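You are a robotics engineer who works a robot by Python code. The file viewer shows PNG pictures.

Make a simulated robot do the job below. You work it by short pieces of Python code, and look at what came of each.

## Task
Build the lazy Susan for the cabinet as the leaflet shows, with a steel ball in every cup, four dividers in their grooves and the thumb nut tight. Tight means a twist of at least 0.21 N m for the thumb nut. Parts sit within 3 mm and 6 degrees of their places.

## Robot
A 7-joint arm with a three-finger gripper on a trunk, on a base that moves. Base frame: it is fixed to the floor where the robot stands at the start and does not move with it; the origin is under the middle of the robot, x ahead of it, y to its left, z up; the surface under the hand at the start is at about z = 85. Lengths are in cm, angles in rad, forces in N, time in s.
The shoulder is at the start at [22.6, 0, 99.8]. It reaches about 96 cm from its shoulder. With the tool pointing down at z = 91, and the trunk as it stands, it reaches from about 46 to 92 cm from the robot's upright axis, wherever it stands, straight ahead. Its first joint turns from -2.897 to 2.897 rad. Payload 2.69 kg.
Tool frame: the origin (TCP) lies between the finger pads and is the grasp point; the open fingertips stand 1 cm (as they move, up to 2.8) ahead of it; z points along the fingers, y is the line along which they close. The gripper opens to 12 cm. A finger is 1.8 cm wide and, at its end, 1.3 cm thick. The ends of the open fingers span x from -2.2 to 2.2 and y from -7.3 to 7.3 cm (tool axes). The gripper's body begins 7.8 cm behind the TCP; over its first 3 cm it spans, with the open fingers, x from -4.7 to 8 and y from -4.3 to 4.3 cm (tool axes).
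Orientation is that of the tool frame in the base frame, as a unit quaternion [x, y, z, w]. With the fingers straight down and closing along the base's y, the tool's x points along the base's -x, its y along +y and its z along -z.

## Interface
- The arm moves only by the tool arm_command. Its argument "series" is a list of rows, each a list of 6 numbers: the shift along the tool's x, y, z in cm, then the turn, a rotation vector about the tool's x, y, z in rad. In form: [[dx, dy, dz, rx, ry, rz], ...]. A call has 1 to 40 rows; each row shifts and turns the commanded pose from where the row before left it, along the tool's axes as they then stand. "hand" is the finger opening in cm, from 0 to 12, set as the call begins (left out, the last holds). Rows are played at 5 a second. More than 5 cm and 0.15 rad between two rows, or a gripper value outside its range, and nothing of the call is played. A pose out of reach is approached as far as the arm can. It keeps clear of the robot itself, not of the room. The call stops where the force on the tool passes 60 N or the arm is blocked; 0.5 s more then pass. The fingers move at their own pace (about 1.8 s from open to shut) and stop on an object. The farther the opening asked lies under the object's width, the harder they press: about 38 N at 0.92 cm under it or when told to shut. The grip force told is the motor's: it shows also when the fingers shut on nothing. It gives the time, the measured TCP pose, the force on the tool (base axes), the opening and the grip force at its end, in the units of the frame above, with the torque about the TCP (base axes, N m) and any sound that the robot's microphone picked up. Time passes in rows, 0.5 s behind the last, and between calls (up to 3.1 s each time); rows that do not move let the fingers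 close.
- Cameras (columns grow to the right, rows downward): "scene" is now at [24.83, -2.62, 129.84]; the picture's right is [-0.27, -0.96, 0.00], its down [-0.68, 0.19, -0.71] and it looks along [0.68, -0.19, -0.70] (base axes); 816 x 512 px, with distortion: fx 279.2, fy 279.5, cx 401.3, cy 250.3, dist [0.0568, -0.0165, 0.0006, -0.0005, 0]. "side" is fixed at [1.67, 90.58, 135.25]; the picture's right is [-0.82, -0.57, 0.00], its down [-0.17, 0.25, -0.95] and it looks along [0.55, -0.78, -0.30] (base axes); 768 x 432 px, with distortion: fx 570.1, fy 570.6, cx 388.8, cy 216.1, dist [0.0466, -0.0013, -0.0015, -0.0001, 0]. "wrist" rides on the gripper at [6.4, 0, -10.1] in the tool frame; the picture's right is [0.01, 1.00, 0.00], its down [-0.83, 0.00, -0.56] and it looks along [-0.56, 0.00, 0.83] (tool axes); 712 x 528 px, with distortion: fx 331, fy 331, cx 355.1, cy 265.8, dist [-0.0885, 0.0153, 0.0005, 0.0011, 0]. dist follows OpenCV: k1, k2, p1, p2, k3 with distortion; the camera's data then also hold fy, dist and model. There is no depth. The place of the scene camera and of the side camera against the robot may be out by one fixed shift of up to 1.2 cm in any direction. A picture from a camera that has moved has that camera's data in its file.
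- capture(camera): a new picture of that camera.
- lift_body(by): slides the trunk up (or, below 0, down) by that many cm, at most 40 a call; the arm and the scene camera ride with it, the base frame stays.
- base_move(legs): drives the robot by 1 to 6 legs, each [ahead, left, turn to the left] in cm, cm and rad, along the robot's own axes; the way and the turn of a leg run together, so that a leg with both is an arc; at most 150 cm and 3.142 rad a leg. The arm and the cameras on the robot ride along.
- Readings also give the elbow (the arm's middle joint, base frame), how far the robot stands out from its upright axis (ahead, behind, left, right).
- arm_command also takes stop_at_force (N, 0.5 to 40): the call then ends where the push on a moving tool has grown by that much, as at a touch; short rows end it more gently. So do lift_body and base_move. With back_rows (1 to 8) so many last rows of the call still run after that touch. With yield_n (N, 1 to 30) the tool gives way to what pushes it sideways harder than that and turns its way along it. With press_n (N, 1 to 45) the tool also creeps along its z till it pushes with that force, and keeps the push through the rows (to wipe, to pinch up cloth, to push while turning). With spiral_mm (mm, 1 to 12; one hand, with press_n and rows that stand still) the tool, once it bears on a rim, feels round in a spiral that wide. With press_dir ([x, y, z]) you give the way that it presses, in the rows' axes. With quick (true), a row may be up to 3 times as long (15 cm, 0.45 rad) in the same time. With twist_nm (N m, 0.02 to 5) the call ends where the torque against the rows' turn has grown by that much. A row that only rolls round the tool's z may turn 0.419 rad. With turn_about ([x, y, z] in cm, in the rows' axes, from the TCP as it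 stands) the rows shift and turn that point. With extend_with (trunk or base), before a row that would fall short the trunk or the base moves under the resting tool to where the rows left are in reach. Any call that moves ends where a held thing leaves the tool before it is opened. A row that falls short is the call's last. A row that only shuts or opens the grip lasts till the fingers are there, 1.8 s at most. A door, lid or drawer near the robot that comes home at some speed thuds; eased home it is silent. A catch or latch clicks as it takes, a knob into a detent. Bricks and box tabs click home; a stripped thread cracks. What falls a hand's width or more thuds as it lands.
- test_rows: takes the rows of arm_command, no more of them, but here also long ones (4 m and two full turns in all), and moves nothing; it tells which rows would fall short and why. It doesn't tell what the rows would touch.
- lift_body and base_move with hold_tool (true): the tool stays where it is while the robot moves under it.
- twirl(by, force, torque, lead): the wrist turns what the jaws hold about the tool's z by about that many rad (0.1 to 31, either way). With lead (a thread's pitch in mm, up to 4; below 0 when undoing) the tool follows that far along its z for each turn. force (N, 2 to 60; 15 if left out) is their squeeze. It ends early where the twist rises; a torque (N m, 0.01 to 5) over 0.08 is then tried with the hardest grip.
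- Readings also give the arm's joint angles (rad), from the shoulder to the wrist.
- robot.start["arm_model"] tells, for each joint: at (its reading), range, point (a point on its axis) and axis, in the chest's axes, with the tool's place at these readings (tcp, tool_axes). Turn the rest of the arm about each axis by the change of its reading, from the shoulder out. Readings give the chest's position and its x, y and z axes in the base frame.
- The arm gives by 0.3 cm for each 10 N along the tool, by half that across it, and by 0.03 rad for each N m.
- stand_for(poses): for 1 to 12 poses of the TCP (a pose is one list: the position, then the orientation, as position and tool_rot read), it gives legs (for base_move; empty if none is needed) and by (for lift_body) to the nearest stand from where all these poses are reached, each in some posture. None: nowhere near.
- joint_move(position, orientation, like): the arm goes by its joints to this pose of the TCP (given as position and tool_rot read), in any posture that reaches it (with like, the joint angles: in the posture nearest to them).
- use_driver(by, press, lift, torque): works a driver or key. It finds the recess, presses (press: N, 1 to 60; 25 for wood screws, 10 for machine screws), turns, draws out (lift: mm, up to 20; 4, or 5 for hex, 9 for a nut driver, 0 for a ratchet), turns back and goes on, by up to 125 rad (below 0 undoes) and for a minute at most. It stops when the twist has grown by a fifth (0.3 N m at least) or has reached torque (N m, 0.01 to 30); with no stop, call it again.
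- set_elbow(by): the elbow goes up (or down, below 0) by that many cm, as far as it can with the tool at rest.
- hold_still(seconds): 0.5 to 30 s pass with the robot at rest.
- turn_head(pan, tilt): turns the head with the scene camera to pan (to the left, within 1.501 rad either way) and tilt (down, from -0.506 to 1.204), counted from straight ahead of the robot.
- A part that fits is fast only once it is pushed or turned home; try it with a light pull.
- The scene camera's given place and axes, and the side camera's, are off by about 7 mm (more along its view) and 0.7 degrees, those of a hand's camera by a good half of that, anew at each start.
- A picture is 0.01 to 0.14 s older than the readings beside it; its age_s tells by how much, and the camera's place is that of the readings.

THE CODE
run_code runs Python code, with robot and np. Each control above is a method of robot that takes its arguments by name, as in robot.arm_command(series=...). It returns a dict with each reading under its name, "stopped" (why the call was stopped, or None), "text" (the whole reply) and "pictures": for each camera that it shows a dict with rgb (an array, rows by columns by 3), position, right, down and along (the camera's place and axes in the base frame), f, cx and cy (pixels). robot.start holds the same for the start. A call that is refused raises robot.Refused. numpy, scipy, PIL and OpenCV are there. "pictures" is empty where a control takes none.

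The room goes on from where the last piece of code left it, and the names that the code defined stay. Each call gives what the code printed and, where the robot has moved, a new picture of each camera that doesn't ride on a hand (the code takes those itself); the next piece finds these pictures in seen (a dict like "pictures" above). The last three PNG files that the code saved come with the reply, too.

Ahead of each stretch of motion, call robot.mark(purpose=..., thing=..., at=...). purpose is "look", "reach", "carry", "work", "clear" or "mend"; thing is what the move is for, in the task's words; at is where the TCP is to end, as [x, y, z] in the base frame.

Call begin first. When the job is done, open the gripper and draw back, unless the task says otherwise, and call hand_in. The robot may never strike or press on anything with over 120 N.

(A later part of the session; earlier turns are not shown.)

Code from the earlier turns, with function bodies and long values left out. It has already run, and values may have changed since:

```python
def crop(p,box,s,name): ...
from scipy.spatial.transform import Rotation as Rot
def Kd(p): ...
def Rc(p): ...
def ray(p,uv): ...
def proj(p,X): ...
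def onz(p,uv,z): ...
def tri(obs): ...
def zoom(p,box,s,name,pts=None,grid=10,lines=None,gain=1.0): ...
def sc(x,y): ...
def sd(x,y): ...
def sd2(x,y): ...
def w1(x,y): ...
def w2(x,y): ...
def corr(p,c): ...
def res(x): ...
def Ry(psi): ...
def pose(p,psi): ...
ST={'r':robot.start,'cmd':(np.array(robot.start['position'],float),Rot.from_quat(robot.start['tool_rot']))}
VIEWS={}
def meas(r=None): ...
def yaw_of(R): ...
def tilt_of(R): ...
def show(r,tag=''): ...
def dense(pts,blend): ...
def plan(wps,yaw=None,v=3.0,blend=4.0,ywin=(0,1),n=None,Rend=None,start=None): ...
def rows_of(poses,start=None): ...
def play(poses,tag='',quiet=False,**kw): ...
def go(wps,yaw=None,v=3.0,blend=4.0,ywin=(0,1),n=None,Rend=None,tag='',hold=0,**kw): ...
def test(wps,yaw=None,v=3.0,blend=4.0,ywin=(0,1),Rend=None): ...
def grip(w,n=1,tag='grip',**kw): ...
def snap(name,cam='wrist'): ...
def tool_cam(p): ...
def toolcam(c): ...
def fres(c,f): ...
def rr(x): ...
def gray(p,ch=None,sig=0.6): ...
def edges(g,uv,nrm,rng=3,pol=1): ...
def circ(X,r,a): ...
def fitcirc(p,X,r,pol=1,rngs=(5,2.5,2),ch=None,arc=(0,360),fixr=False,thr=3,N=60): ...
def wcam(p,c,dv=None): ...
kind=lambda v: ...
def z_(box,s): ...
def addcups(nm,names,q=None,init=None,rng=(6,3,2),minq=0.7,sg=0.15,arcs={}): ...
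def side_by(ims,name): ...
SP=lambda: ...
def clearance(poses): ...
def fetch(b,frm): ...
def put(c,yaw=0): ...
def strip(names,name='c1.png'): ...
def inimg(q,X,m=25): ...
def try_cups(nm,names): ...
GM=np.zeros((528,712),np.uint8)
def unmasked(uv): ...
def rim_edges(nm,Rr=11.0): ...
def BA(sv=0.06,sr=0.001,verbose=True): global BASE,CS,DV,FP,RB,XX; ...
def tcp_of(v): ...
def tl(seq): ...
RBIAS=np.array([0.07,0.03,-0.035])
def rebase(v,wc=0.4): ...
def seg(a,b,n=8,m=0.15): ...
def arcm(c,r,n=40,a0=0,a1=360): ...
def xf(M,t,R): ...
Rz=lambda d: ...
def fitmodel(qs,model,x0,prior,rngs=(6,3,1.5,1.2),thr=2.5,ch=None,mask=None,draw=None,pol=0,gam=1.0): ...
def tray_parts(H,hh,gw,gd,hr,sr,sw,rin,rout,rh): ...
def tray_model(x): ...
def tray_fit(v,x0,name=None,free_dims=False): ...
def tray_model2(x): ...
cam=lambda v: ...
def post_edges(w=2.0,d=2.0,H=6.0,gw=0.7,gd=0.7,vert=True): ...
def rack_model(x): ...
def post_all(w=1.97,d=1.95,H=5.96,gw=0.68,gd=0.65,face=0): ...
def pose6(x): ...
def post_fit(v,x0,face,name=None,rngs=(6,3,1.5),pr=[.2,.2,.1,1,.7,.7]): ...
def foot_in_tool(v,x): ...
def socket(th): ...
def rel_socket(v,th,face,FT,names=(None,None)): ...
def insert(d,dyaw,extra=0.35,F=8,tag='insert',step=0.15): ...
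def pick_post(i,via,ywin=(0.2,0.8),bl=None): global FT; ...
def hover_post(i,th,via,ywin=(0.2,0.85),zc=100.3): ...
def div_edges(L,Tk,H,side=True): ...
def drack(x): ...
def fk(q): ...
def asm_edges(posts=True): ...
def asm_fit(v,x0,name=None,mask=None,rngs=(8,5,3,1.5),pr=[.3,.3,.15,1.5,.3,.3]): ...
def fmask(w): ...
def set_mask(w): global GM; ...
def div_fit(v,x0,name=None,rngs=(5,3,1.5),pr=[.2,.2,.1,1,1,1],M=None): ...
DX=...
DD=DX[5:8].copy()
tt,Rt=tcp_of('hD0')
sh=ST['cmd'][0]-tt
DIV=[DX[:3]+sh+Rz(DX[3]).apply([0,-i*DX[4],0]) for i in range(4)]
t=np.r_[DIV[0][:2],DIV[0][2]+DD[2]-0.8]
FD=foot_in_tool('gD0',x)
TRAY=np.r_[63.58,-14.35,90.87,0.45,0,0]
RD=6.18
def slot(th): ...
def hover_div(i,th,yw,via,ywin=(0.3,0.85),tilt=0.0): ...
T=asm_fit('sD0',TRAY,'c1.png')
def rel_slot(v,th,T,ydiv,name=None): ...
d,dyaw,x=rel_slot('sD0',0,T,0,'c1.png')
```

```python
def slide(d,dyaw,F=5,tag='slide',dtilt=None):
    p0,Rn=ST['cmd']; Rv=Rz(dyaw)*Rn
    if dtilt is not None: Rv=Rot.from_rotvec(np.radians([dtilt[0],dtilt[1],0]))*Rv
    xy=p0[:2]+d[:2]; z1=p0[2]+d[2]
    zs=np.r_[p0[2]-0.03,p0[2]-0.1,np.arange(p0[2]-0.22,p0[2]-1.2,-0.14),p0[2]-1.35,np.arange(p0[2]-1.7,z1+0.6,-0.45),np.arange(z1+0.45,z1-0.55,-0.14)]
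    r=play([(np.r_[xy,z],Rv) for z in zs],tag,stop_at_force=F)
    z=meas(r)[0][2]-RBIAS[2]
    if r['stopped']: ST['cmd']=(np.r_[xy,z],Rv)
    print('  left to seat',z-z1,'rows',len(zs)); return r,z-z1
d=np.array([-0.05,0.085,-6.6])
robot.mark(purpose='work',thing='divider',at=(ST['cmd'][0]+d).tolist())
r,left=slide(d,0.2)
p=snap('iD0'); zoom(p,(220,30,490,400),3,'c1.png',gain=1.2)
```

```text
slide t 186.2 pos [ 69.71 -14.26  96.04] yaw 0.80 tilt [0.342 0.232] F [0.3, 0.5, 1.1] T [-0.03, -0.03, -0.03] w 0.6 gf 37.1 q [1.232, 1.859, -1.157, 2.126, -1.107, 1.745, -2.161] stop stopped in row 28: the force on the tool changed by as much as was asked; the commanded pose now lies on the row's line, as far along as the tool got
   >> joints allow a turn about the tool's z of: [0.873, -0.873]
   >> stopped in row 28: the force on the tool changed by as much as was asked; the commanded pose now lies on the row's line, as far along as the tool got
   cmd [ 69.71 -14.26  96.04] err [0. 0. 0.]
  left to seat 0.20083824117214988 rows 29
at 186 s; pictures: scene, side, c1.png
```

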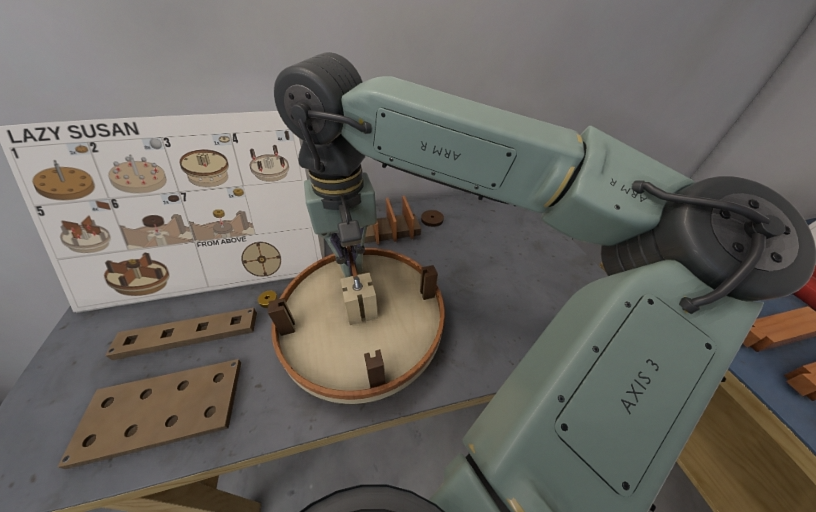

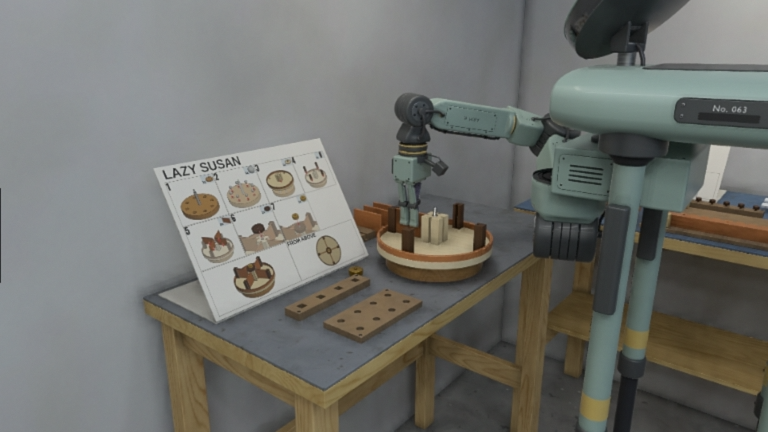

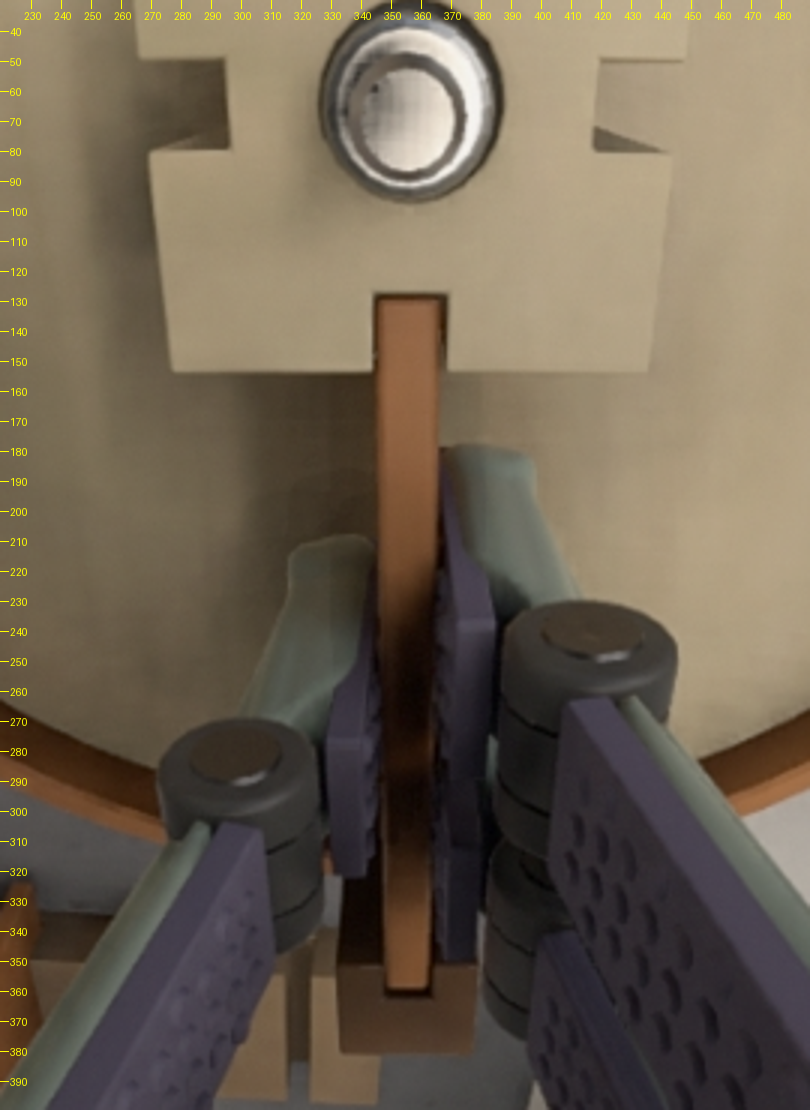

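```python
robot.mark(purpose='clear',thing='divider',at=ST['cmd'][0].tolist())
r=grip(2.4,n=1); snap('rD0'); rebase('rD0',0.3)
set_mask(2.4); T=asm_fit('rD0',TRAY); TRAY[3]=T[3]
DD=np.array([9.2,0.59,5.95])
def pick_div(i,via,ywin=(0.15,0.6)):
    global FD
    p0=ST['cmd'][0]; t=np.r_[DIV[i][:2],90.96]
    wps=[[p0[0],p0[1],via[0]]]+via[1:]+[[t[0],t[1],100.5],t]; bl=[1.5]+[4]*len(via[1:])+[3.5]
    poses,y1=plan(wps,DX[3],2.6,bl,ywin); poses+=[poses[-1]]*2
    tr=robot.test_rows(series=rows_of(poses[:40]))['text']; print(len(poses),tr); assert 'every row' in tr
    robot.mark(purpose='reach',thing='divider',at=t.tolist())
    r=play(poses,'to div%d'%i); ST['yaw']=y1; assert not r['stopped']
    v='aD%d'%i; snap(v); rebase(v); tt,Rt=tcp_of(v)
    x=div_fit(v,np.r_[DIV[i][:2],85.83,DX[3],0,0],None,rngs=(8,5,3,1.5),pr=[.2,.2,.1,1,.7,.1])
    f=foot_in_tool(v,x)[0]; assert abs(f[0])<0.5 and abs(f[1])<0.3
    r=grip(0.0,n=2); v='gD%d'%i; snap(v); assert 0.5<r['grip_width']<0.7
    tt,Rt=tcp_of(v); x0=np.r_[tt+Rt.apply([f[0],0,tt[2]-85.83]),yaw_of(Rt)+0.15,0,0]
    x=div_fit(v,x0,'c3.png',rngs=(4,2.5,1.5),pr=[.2,.1,.1,.5,.5,.1]); FD=foot_in_tool(v,x)
    return np.degrees(FD[1].apply([0,0,-1])[0])
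def hover_div(i,th,yw,via,ywin=(0.3,0.85),tilt=0.0,bl=None):
    p0,Rn=ST['cmd']; Rend=Ry(yw+TRAY[3]-0.1)*Rot.from_rotvec([0,np.radians(tilt),0])
    t=slot(th)-Rend.apply(FD[0]); t[2]=96.87+FD[0][2]+0.55
    wps=[[p0[0],p0[1],103.4]]+via+[[t[0],t[1],103.6],t]
    poses,y1=plan(wps,yw,2.6,bl or [3.5]+[4]*len(via)+[1.0],ywin,start=(p0+[0,0,1.2],Rn),Rend=Rend)
    poses=[(p0+[0,0,d],Rn) for d in (0.15,0.55,1.2)]+poses; poses+=[poses[-1]]*3
    cl=[]
    for p_,R_ in poses:
        s_=R_.inv().apply(np.r_[TRAY[:2],p_[2]]-p_); cl.append(np.hypot(max(abs(s_[0])-4.6,0),s_[1]))
    print('spindle axis to divider',np.round(cl[-12:],1)); assert min(cl)>1.3
    tr=robot.test_rows(series=rows_of(poses[:40]))['text']; print(len(poses),tr); assert 'every row' in tr
    robot.mark(purpose='carry',thing='divider',at=(t-[0,0,6.5]).tolist())
    r=play(poses,'div%d over slot'%i); ST['yaw']=y1; assert not r['stopped']
    snap('sD%d'%i); rebase('sD%d'%i)
    set_mask(0.6); GM[95:365,342:370]=1
    T=asm_fit('sD%d'%i,TRAY,'c1.png'); zoom(VIEWS['sD%d'%i],(300,40,410,160),9,'c2.png',gain=1.4)
    return T
ax=pick_div(1,[101.5]); print('axis',ax)
T=hover_div(1,180,0,[[58.5,-19.5,103.6]],tilt=-np.clip(ax,-.5,.5),bl=[3.5,2.5,1.0])
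d,dyaw,x=rel_slot('sD1',180,T,0)
```

```text
grip t 186.9 pos [ 69.71 -14.26  96.04] yaw 0.80 tilt [0.342 0.232] F [0.8, 0.5, 0.3] T [-0.01, -0.02, 0.0] w 2.4 gf 0.0 q [1.232, 1.859, -1.157, 2.126, -1.107, 1.745, -2.161] stop None
   >> mean force: [0.11, 0.01, -0.17]
   >> joints allow a turn about the tool's z of: [0.873, -0.873]
   cmd [ 69.727 -14.242  96.075] err [-0.017 -0.018 -0.035]
rebase cam [ 0.024 -0.074 -0.102] read [-0.087 -0.048  0.   ] rot [ 0.15  -0.077  0.137]
fit [ 63.548 -14.347  90.877   0.419   0.102   0.096] sd [0.005 0.003 0.006 0.033 0.02  0.045] inl 117 / 126
17 every row is in reach
to div1 t 190.4 pos [ 87.9  -21.31  90.98] yaw -2.86 tilt [-0.338  0.238] F [0.1, -1.2, 0.4] T [-0.02, 0.0, 0.02] w 2.4 gf 0.1 q [0.962, 1.773, -1.415, 1.511, -1.37, 1.737, -2.512] stop None
   >> mean force: [-0.55, 0.32, -0.24]
   >> joints allow a turn about the tool's z of: [5.585, -0.524]
   cmd [ 87.831 -21.36   90.96 ] err [0.069 0.05  0.02 ]
rebase cam [-0.05  -0.084 -0.156] read [-0.001  0.02   0.055] rot [0.151 0.222 0.14 ]
fit [ 87.778 -21.428  85.746  -3.09    0.     -0.036] sd [0.015 0.014 0.018 0.074 0.137 0.105] inl 49 / 54
  divider foot in tool [-0.016  0.003  5.058] axis [-0.265 -0.137] yaw rel -0.03871035669596079
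grip t 191.6 pos [ 87.9  -21.3   90.98] yaw -2.86 tilt [-0.338  0.238] F [0.8, -0.7, 0.5] T [0.01, 0.0, -0.01] w 0.58 gf 36.6 q [0.962, 1.773, -1.415, 1.511, -1.37, 1.737, -2.512] stop None
   >> mean force: [0.18, -0.05, -0.02]
   >> joints allow a turn about the tool's z of: [5.585, -0.524]
   cmd [ 87.814 -21.382  90.924] err [0.086 0.082 0.056]
fit [ 87.775 -21.406  85.743  -2.952   0.298  -0.076] sd [0.017 0.017 0.023 0.069 0.172 0.143] inl 36 / 42
  divider foot in tool [-0.011  0.023  5.051] axis [-0.29   0.156] yaw rel 0.09305864618053805
axis -0.28970043849810434
spindle axis to divider [6.3 5.7 5.6 5.4 5.3 4.  2.  1.6 1.6 1.6 1.6 1.6]
26 every row is in reach
div1 over slot t 196.9 pos [ 57.51 -14.28 102.43] yaw 0.23 tilt [-0.458 -0.23 ] F [-0.1, 0.0, 0.1] T [-0.05, -0.01, -0.02] w 0.58 gf 37.3 q [1.503, 1.962, -0.82, 2.307, -0.759, 1.789, -2.094] stop None
   >> mean force: [0.02, 0.02, -0.02]
   >> joints allow a turn about the tool's z of: [0.0, -1.047]
   cmd [ 57.414 -14.418 102.471] err [ 0.096  0.138 -0.041]
rebase cam [ 0.033  0.04  -0.172] read [ 0.026  0.108 -0.006] rot [-0.208  0.171 -0.151]
fit [ 63.595 -14.405  90.814   0.422  -0.083   0.343] sd [0.006 0.005 0.006 0.023 0.036 0.059] inl 147 / 195
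fit [ 57.458 -14.395  97.244   0.15   -0.149   0.177] sd [0.02  0.012 0.023 0.067 0.124 0.14 ] inl 29 / 37
  divider foot in tool [-0.051  0.002  5.055] axis [-0.284  0.06 ] yaw rel -0.01708266500667724
ends in slot frame (radial, side, up) [ 1.575 -0.025  6.406] [10.775 -0.068  6.379]
d [-0.004 -0.047 -6.392] dyaw 0.27
at 197 s; pictures: scene, side, c3.png, c1.png, c2.png
```

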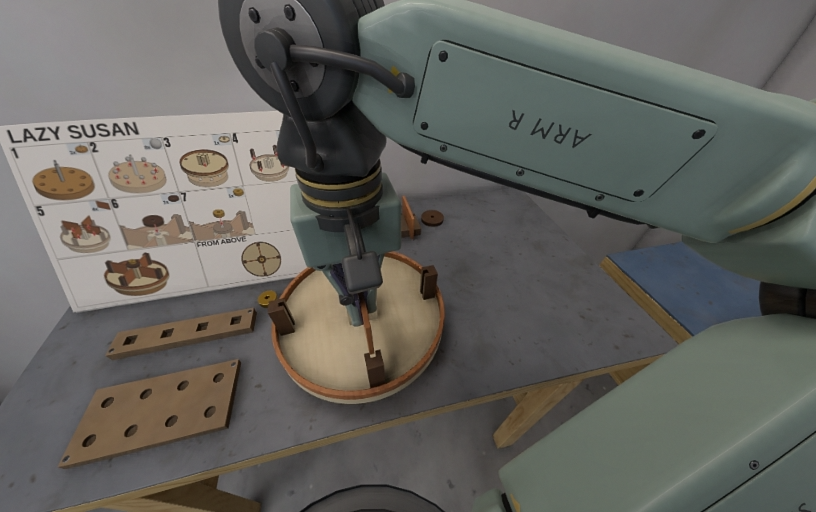

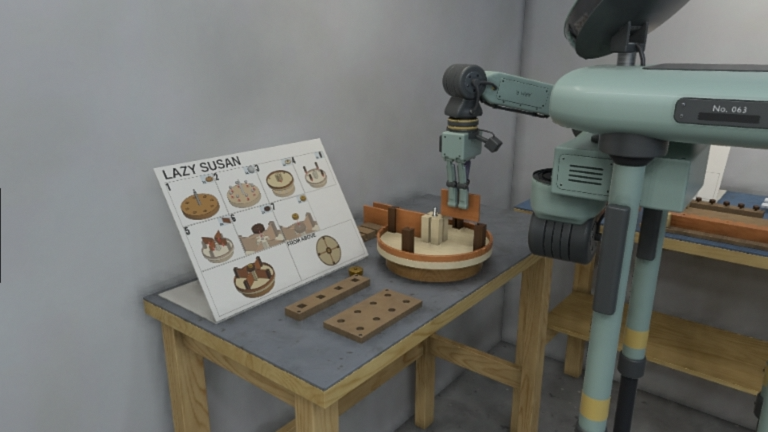

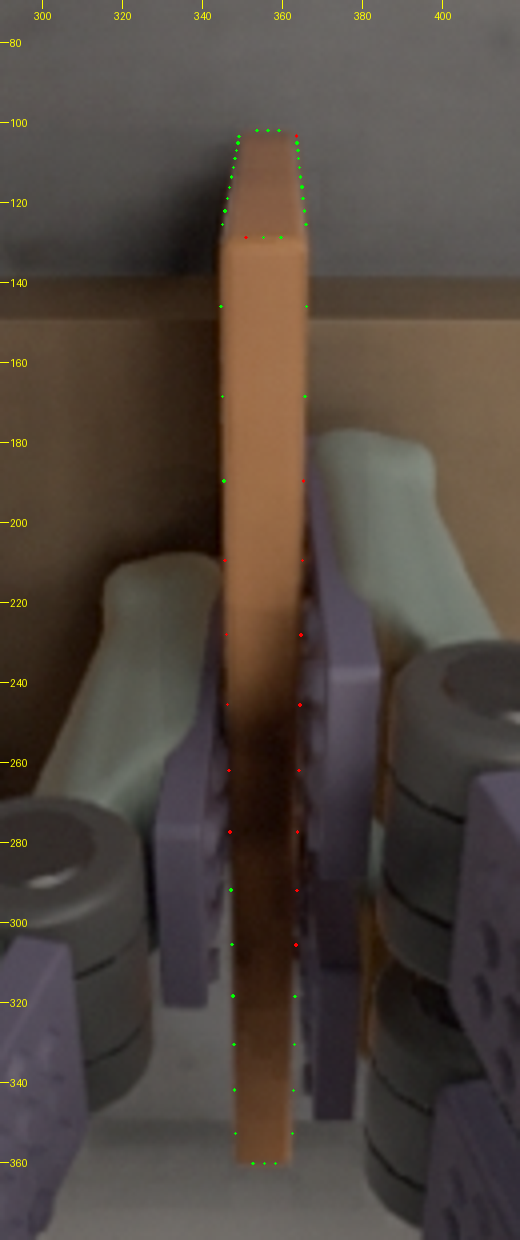

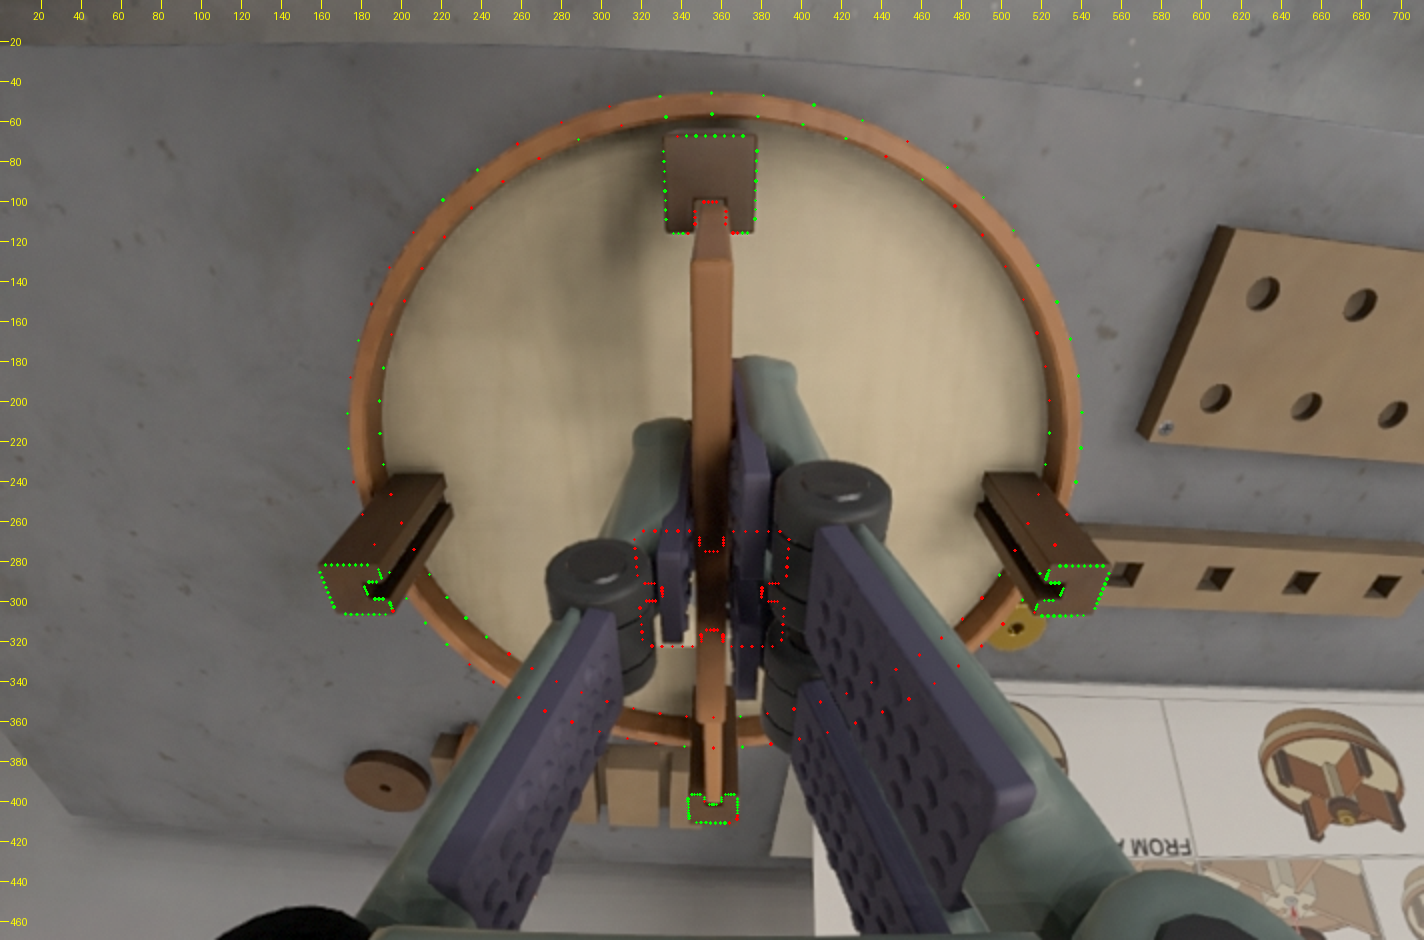

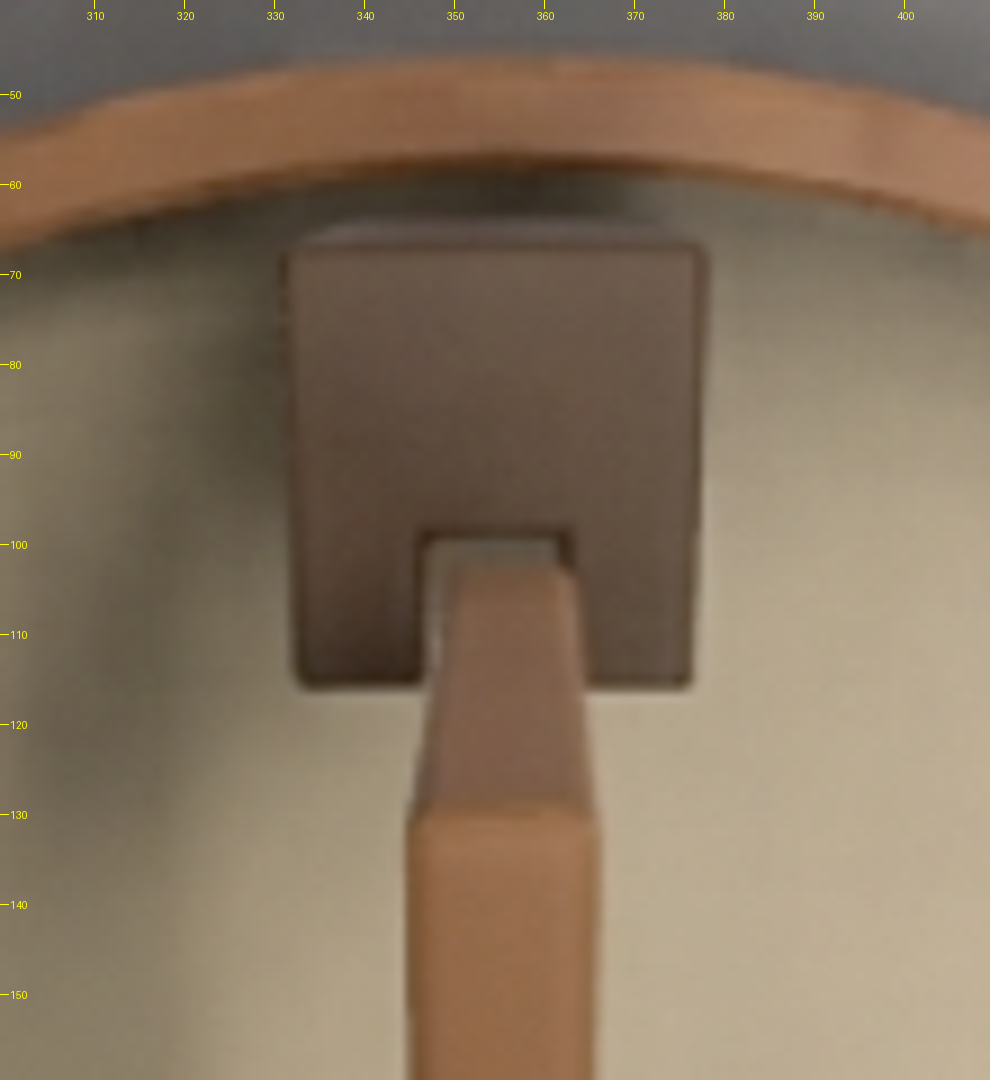

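```python
d=np.array([-0.005,-0.05,-6.35])
robot.mark(purpose='work',thing='divider',at=(ST['cmd'][0]+d).tolist())
r,left=slide(d,0.25,dtilt=(0.1,0))
p=snap('iD1'); zoom(p,(220,30,490,400),3,'c1.png',gain=1.2)
```

```text
slide t 203.1 pos [ 57.49 -14.4   95.97] yaw 0.57 tilt [-0.113 -0.23 ] F [-0.6, 0.7, 1.3] T [0.01, 0.03, 0.01] w 0.58 gf 37.2 q [1.508, 1.887, -0.948, 2.447, -0.888, 1.693, -2.07] stop stopped in row 28: the force on the tool changed by as much as was asked; the commanded pose now lies on the row's line, as far along as the tool got
   >> joints allow a turn about the tool's z of: [0.175, -1.047]
   >> stopped in row 28: the force on the tool changed by as much as was asked; the commanded pose now lies on the row's line, as far along as the tool got
   cmd [ 57.49 -14.4   95.97] err [0. 0. 0.]
  left to seat -0.057686344241488996 rows 28
at 203 s; pictures: scene, side, c1.png
```

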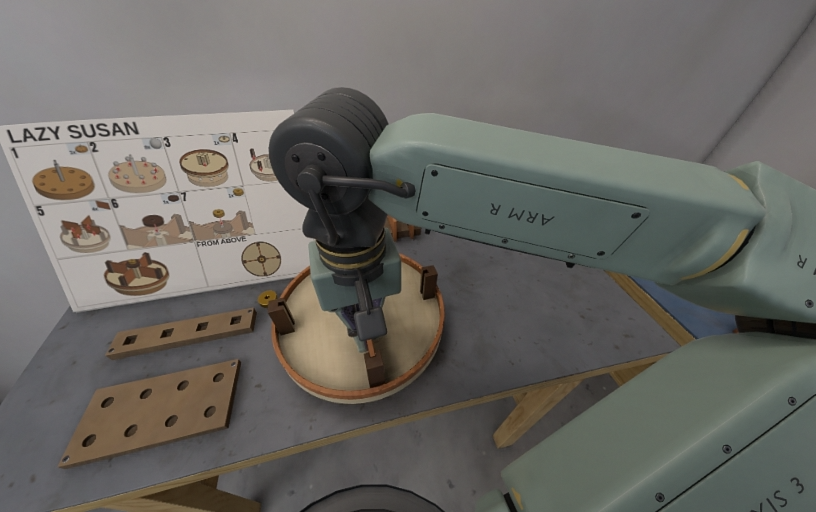

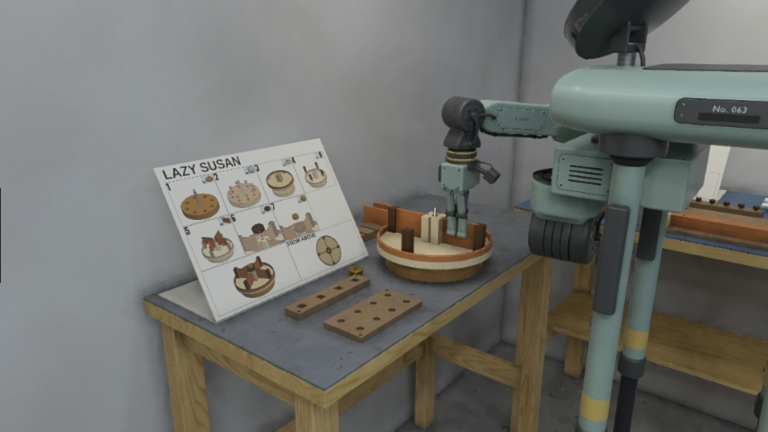

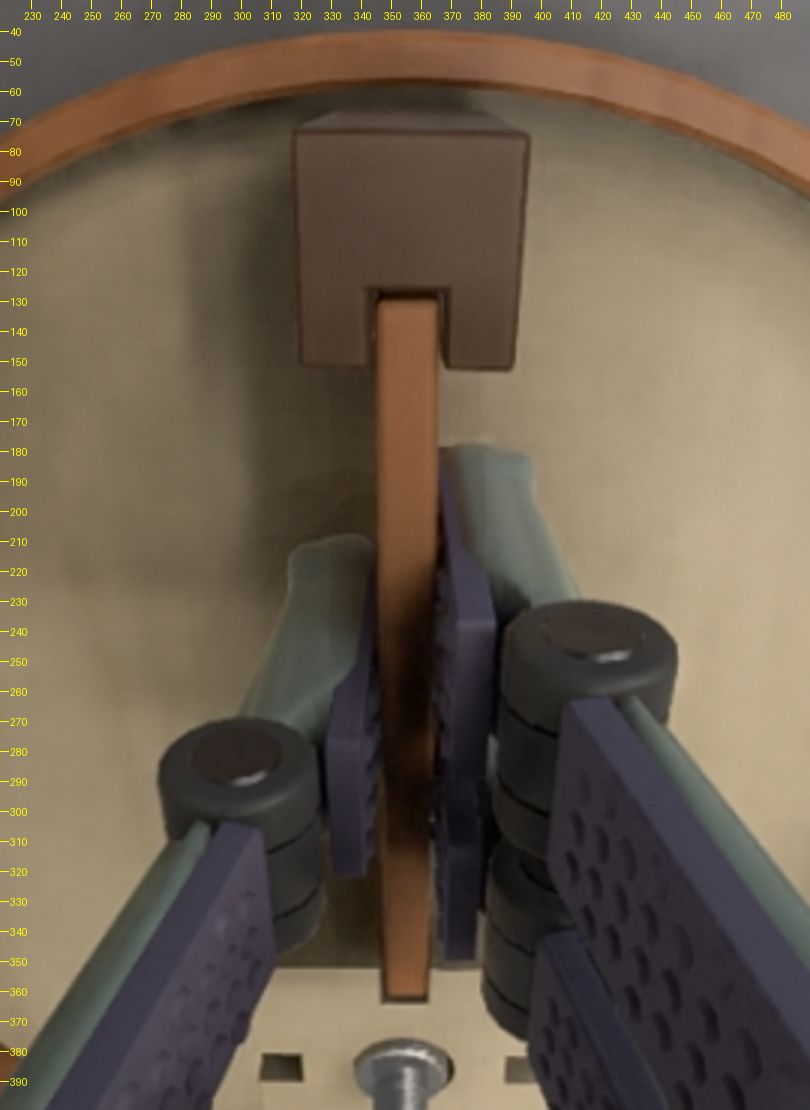

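```python
robot.mark(purpose='clear',thing='divider',at=ST['cmd'][0].tolist())
r=grip(2.4,n=1); snap('rD1'); rebase('rD1',0.3)
set_mask(2.4); T=asm_fit('rD1',TRAY); TRAY[3]=T[3]
ax=pick_div(2,[103.0]); print('axis',ax)
T=hover_div(2,90,-90,[[70,-8.3,103.6]],tilt=-np.clip(ax,-.5,.5),ywin=(0.35,0.85),bl=[3.5,4,1.0])
d,dyaw,x=rel_slot('sD2',90,T,0)
```

```text
grip t 203.8 pos [ 57.49 -14.4   95.97] yaw 0.57 tilt [-0.113 -0.23 ] F [0.0, 0.7, 0.0] T [-0.01, -0.05, 0.01] w 2.4 gf 0.1 q [1.508, 1.887, -0.948, 2.447, -0.888, 1.693, -2.07] stop None
   >> mean force: [0.18, 0.05, 0.08]
   >> joints allow a turn about the tool's z of: [0.175, -1.047]
   cmd [ 57.427 -14.426  96.005] err [ 0.063  0.026 -0.035]
rebase cam [-0.065  0.011 -0.125] read [-0.007 -0.004  0.   ] rot [-0.227 -0.158 -0.023]
fit [ 63.507 -14.428  90.93   -0.069  -0.123   0.403] sd [0.004 0.004 0.003 0.025 0.021 0.038] inl 161 / 217
23 every row is in reach
to div2 t 208.5 pos [ 87.76 -25.3   91.02] yaw -2.98 tilt [ 0.115 -0.003] F [0.1, 0.1, -0.2] T [0.01, -0.01, 0.02] w 2.4 gf 0.1 q [1.021, 1.803, -1.447, 1.484, -1.347, 1.709, -2.597] stop None
   >> mean force: [-0.14, -0.21, -0.01]
   >> joints allow a turn about the tool's z of: [5.76, -0.349]
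   cmd [ 87.609 -25.354  90.96 ] err [0.151 0.054 0.06 ]
rebase cam [ 0.056  0.144 -0.084] read [0.081 0.024 0.095] rot [-0.098 -0.137  0.034]
fit [ 87.626 -25.3    85.745  -3.066   0.078  -0.067] sd [0.01  0.013 0.015 0.073 0.126 0.088] inl 54 / 55
  divider foot in tool [ 0.046 -0.084  5.131] axis [0.079 0.172] yaw rel 0.09203747208990043
grip t 209.7 pos [ 87.76 -25.32  91.01] yaw -2.98 tilt [ 0.115 -0.003] F [0.4, -0.1, -0.2] T [-0.02, 0.03, 0.01] w 0.62 gf 37.2 q [1.021, 1.803, -1.447, 1.484, -1.347, 1.709, -2.597] stop None
   >> mean force: [0.1, -0.14, -0.25]
   >> joints allow a turn about the tool's z of: [5.76, -0.349]
   cmd [ 87.649 -25.3    90.958] err [ 0.111 -0.02   0.052]
fit [ 87.621 -25.263  85.755  -2.944  -0.725  -0.036] sd [0.009 0.015 0.02  0.073 0.149 0.082] inl 35 / 38
  divider foot in tool [ 0.043 -0.022  5.11 ] axis [ 0.062 -0.603] yaw rel 0.1911081432161108
axis 0.061537550160628424
spindle axis to divider [10.4 10.3  9.8  8.5  6.6  4.5  2.3  1.5  1.5  1.5  1.5  1.5]
28 every row is in reach
div2 over slot t 215.4 pos [ 63.67  -8.22 102.7 ] yaw -90.16 tilt [0.162 0.162] F [0.5, 0.5, 0.6] T [-0.01, -0.01, -0.03] w 0.62 gf 37.3 q [1.206, 2.019, -0.965, 2.168, -0.853, 1.749, -0.394] stop None
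   >> mean force: [-0.23, -0.16, -0.42]
   >> joints allow a turn about the tool's z of: [0.175, -2.793]
   cmd [ 63.609  -8.207 102.53 ] err [ 0.061 -0.013  0.17 ]
rebase cam [-0.152  0.09   0.129] read [-0.009 -0.043  0.205] rot [ 0.242 -0.044 -0.198]
fit [ 63.434 -14.28   90.928   0.214   0.022  -0.04 ] sd [0.005 0.005 0.007 0.034 0.06  0.053] inl 146 / 198
fit [ 63.406  -8.05   97.582 -90.326   0.222   0.686] sd [0.013 0.01  0.016 0.077 0.114 0.128] inl 36 / 43
  divider foot in tool [ 0.052 -0.055  5.078] axis [ 0.037 -0.73 ] yaw rel 0.04029907858536319
ends in slot frame (radial, side, up) [1.633 0.043 6.636] [10.833 -0.044  6.667]
d [-0.    -0.053 -6.651] dyaw 0.54
at 215 s; pictures: scene, side, c3.png, c1.png, c2.png
```

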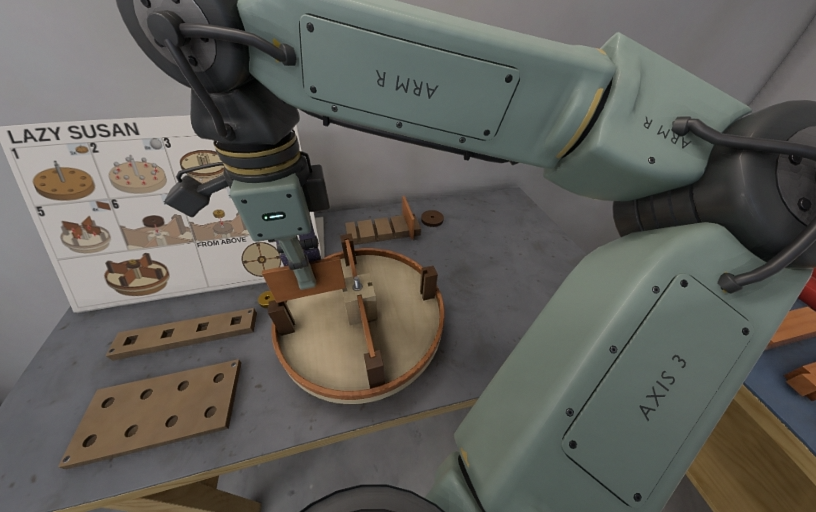

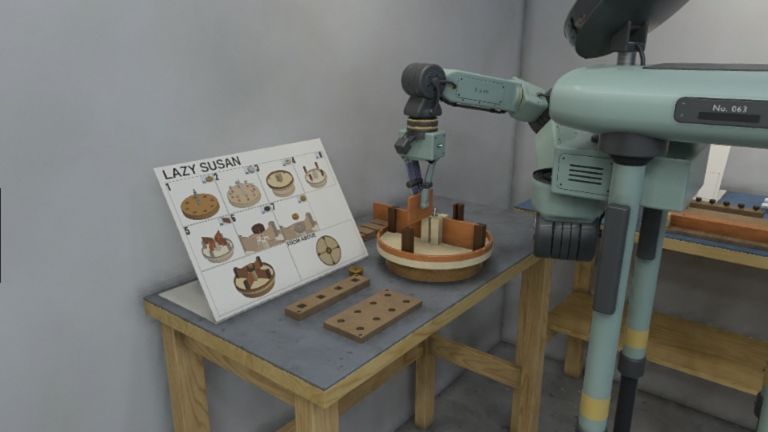

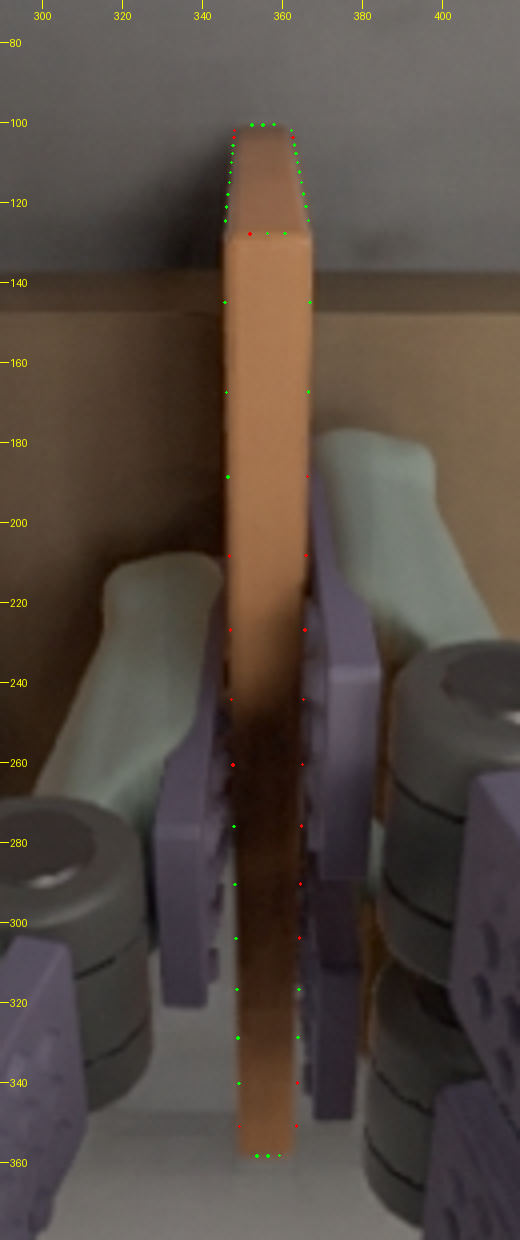

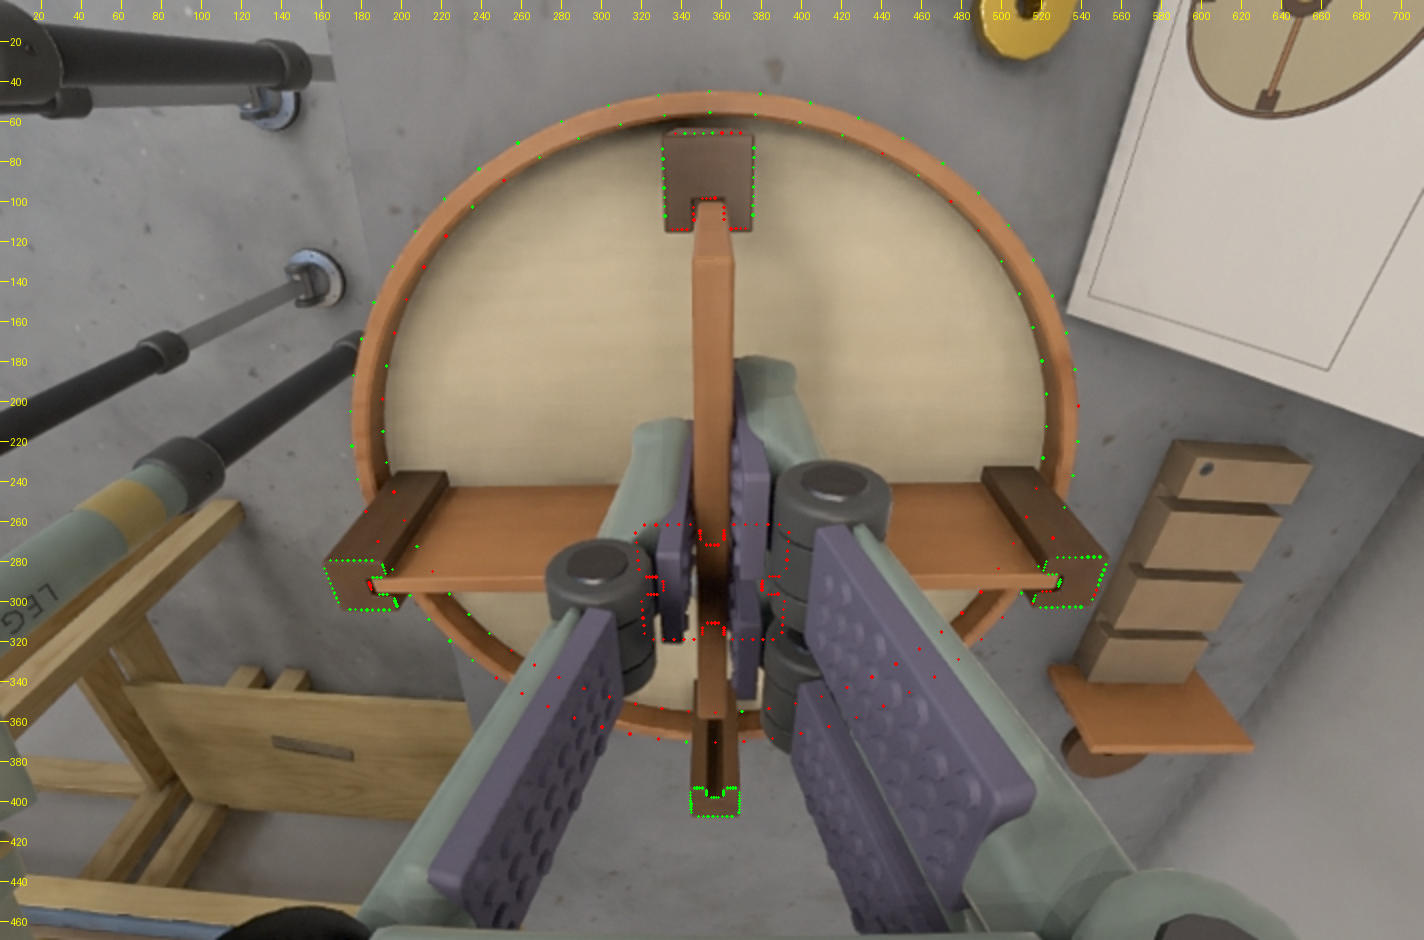

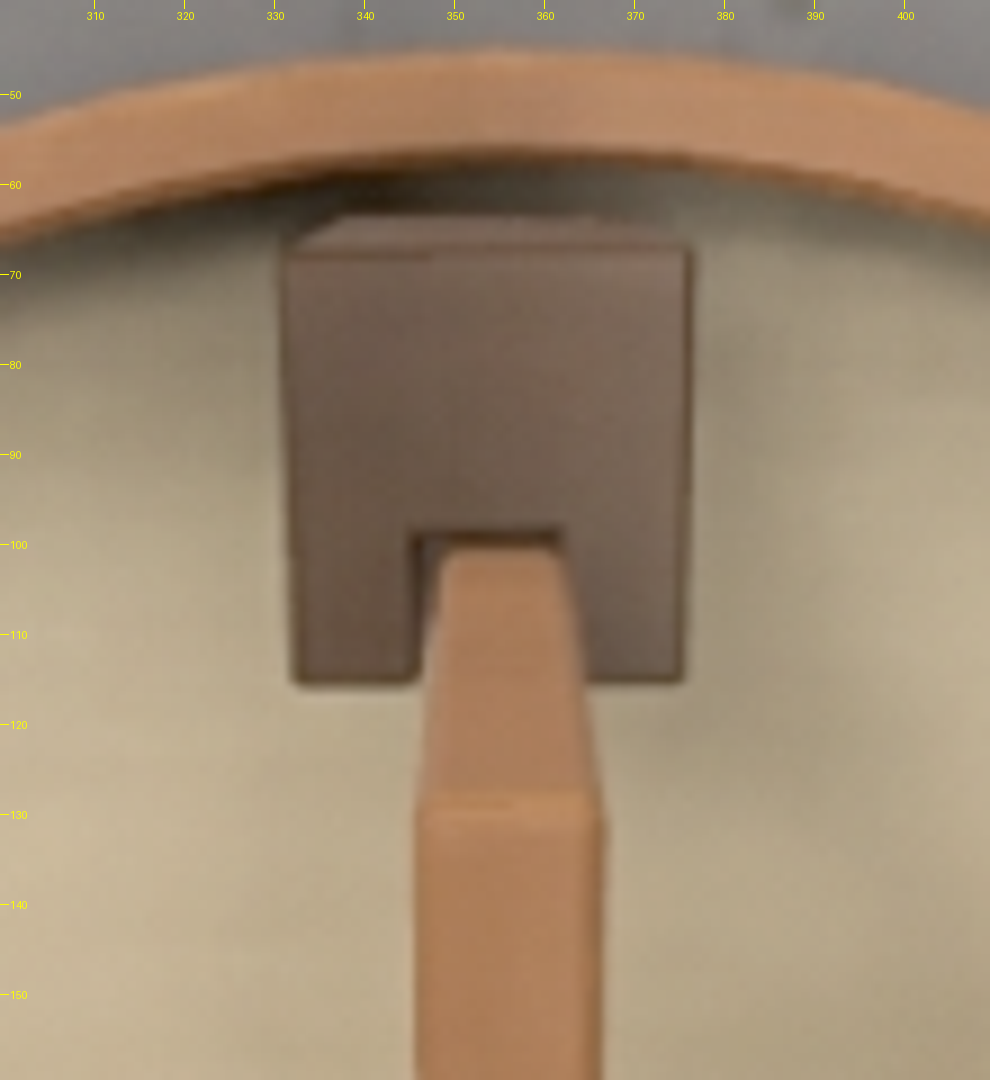

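```python
def slide2(d,dyaw,dtilt):
    Rn=ST['cmd'][1]; Rv=Rot.from_rotvec(np.radians([dtilt[0],dtilt[1],0]))*Rz(dyaw)*Rn
    dd=np.array(d)+Rn.apply(FD[0])-Rv.apply(FD[0])
    robot.mark(purpose='work',thing='divider',at=(ST['cmd'][0]+dd).tolist())
    return slide(dd,dyaw,dtilt=dtilt)
r,left=slide2([-0.01,-0.06,-6.6],0.55,(-0.15,-0.55))
p=snap('iD2'); zoom(p,(220,30,490,400),3,'c1.png',gain=1.2)
```

```text
slide t 221.5 pos [63.69 -8.34 95.95] yaw -89.84 tilt [ 0.567 -0.08 ] F [0.4, -0.6, 0.2] T [-0.02, -0.05, 0.04] w 0.62 gf 36.9 q [1.21, 1.948, -1.086, 2.302, -0.981, 1.644, -0.367] stop stopped in row 28: the force on the tool changed by as much as was asked; the commanded pose now lies on the row's line, as far along as the tool got
   >> joints allow a turn about the tool's z of: [0.524, -2.793]
   >> stopped in row 28: the force on the tool changed by as much as was asked; the commanded pose now lies on the row's line, as far along as the tool got
   cmd [63.69 -8.34 95.95] err [0. 0. 0.]
  left to seat -0.04344717766994677 rows 29
at 222 s; pictures: scene, side, c1.png
```

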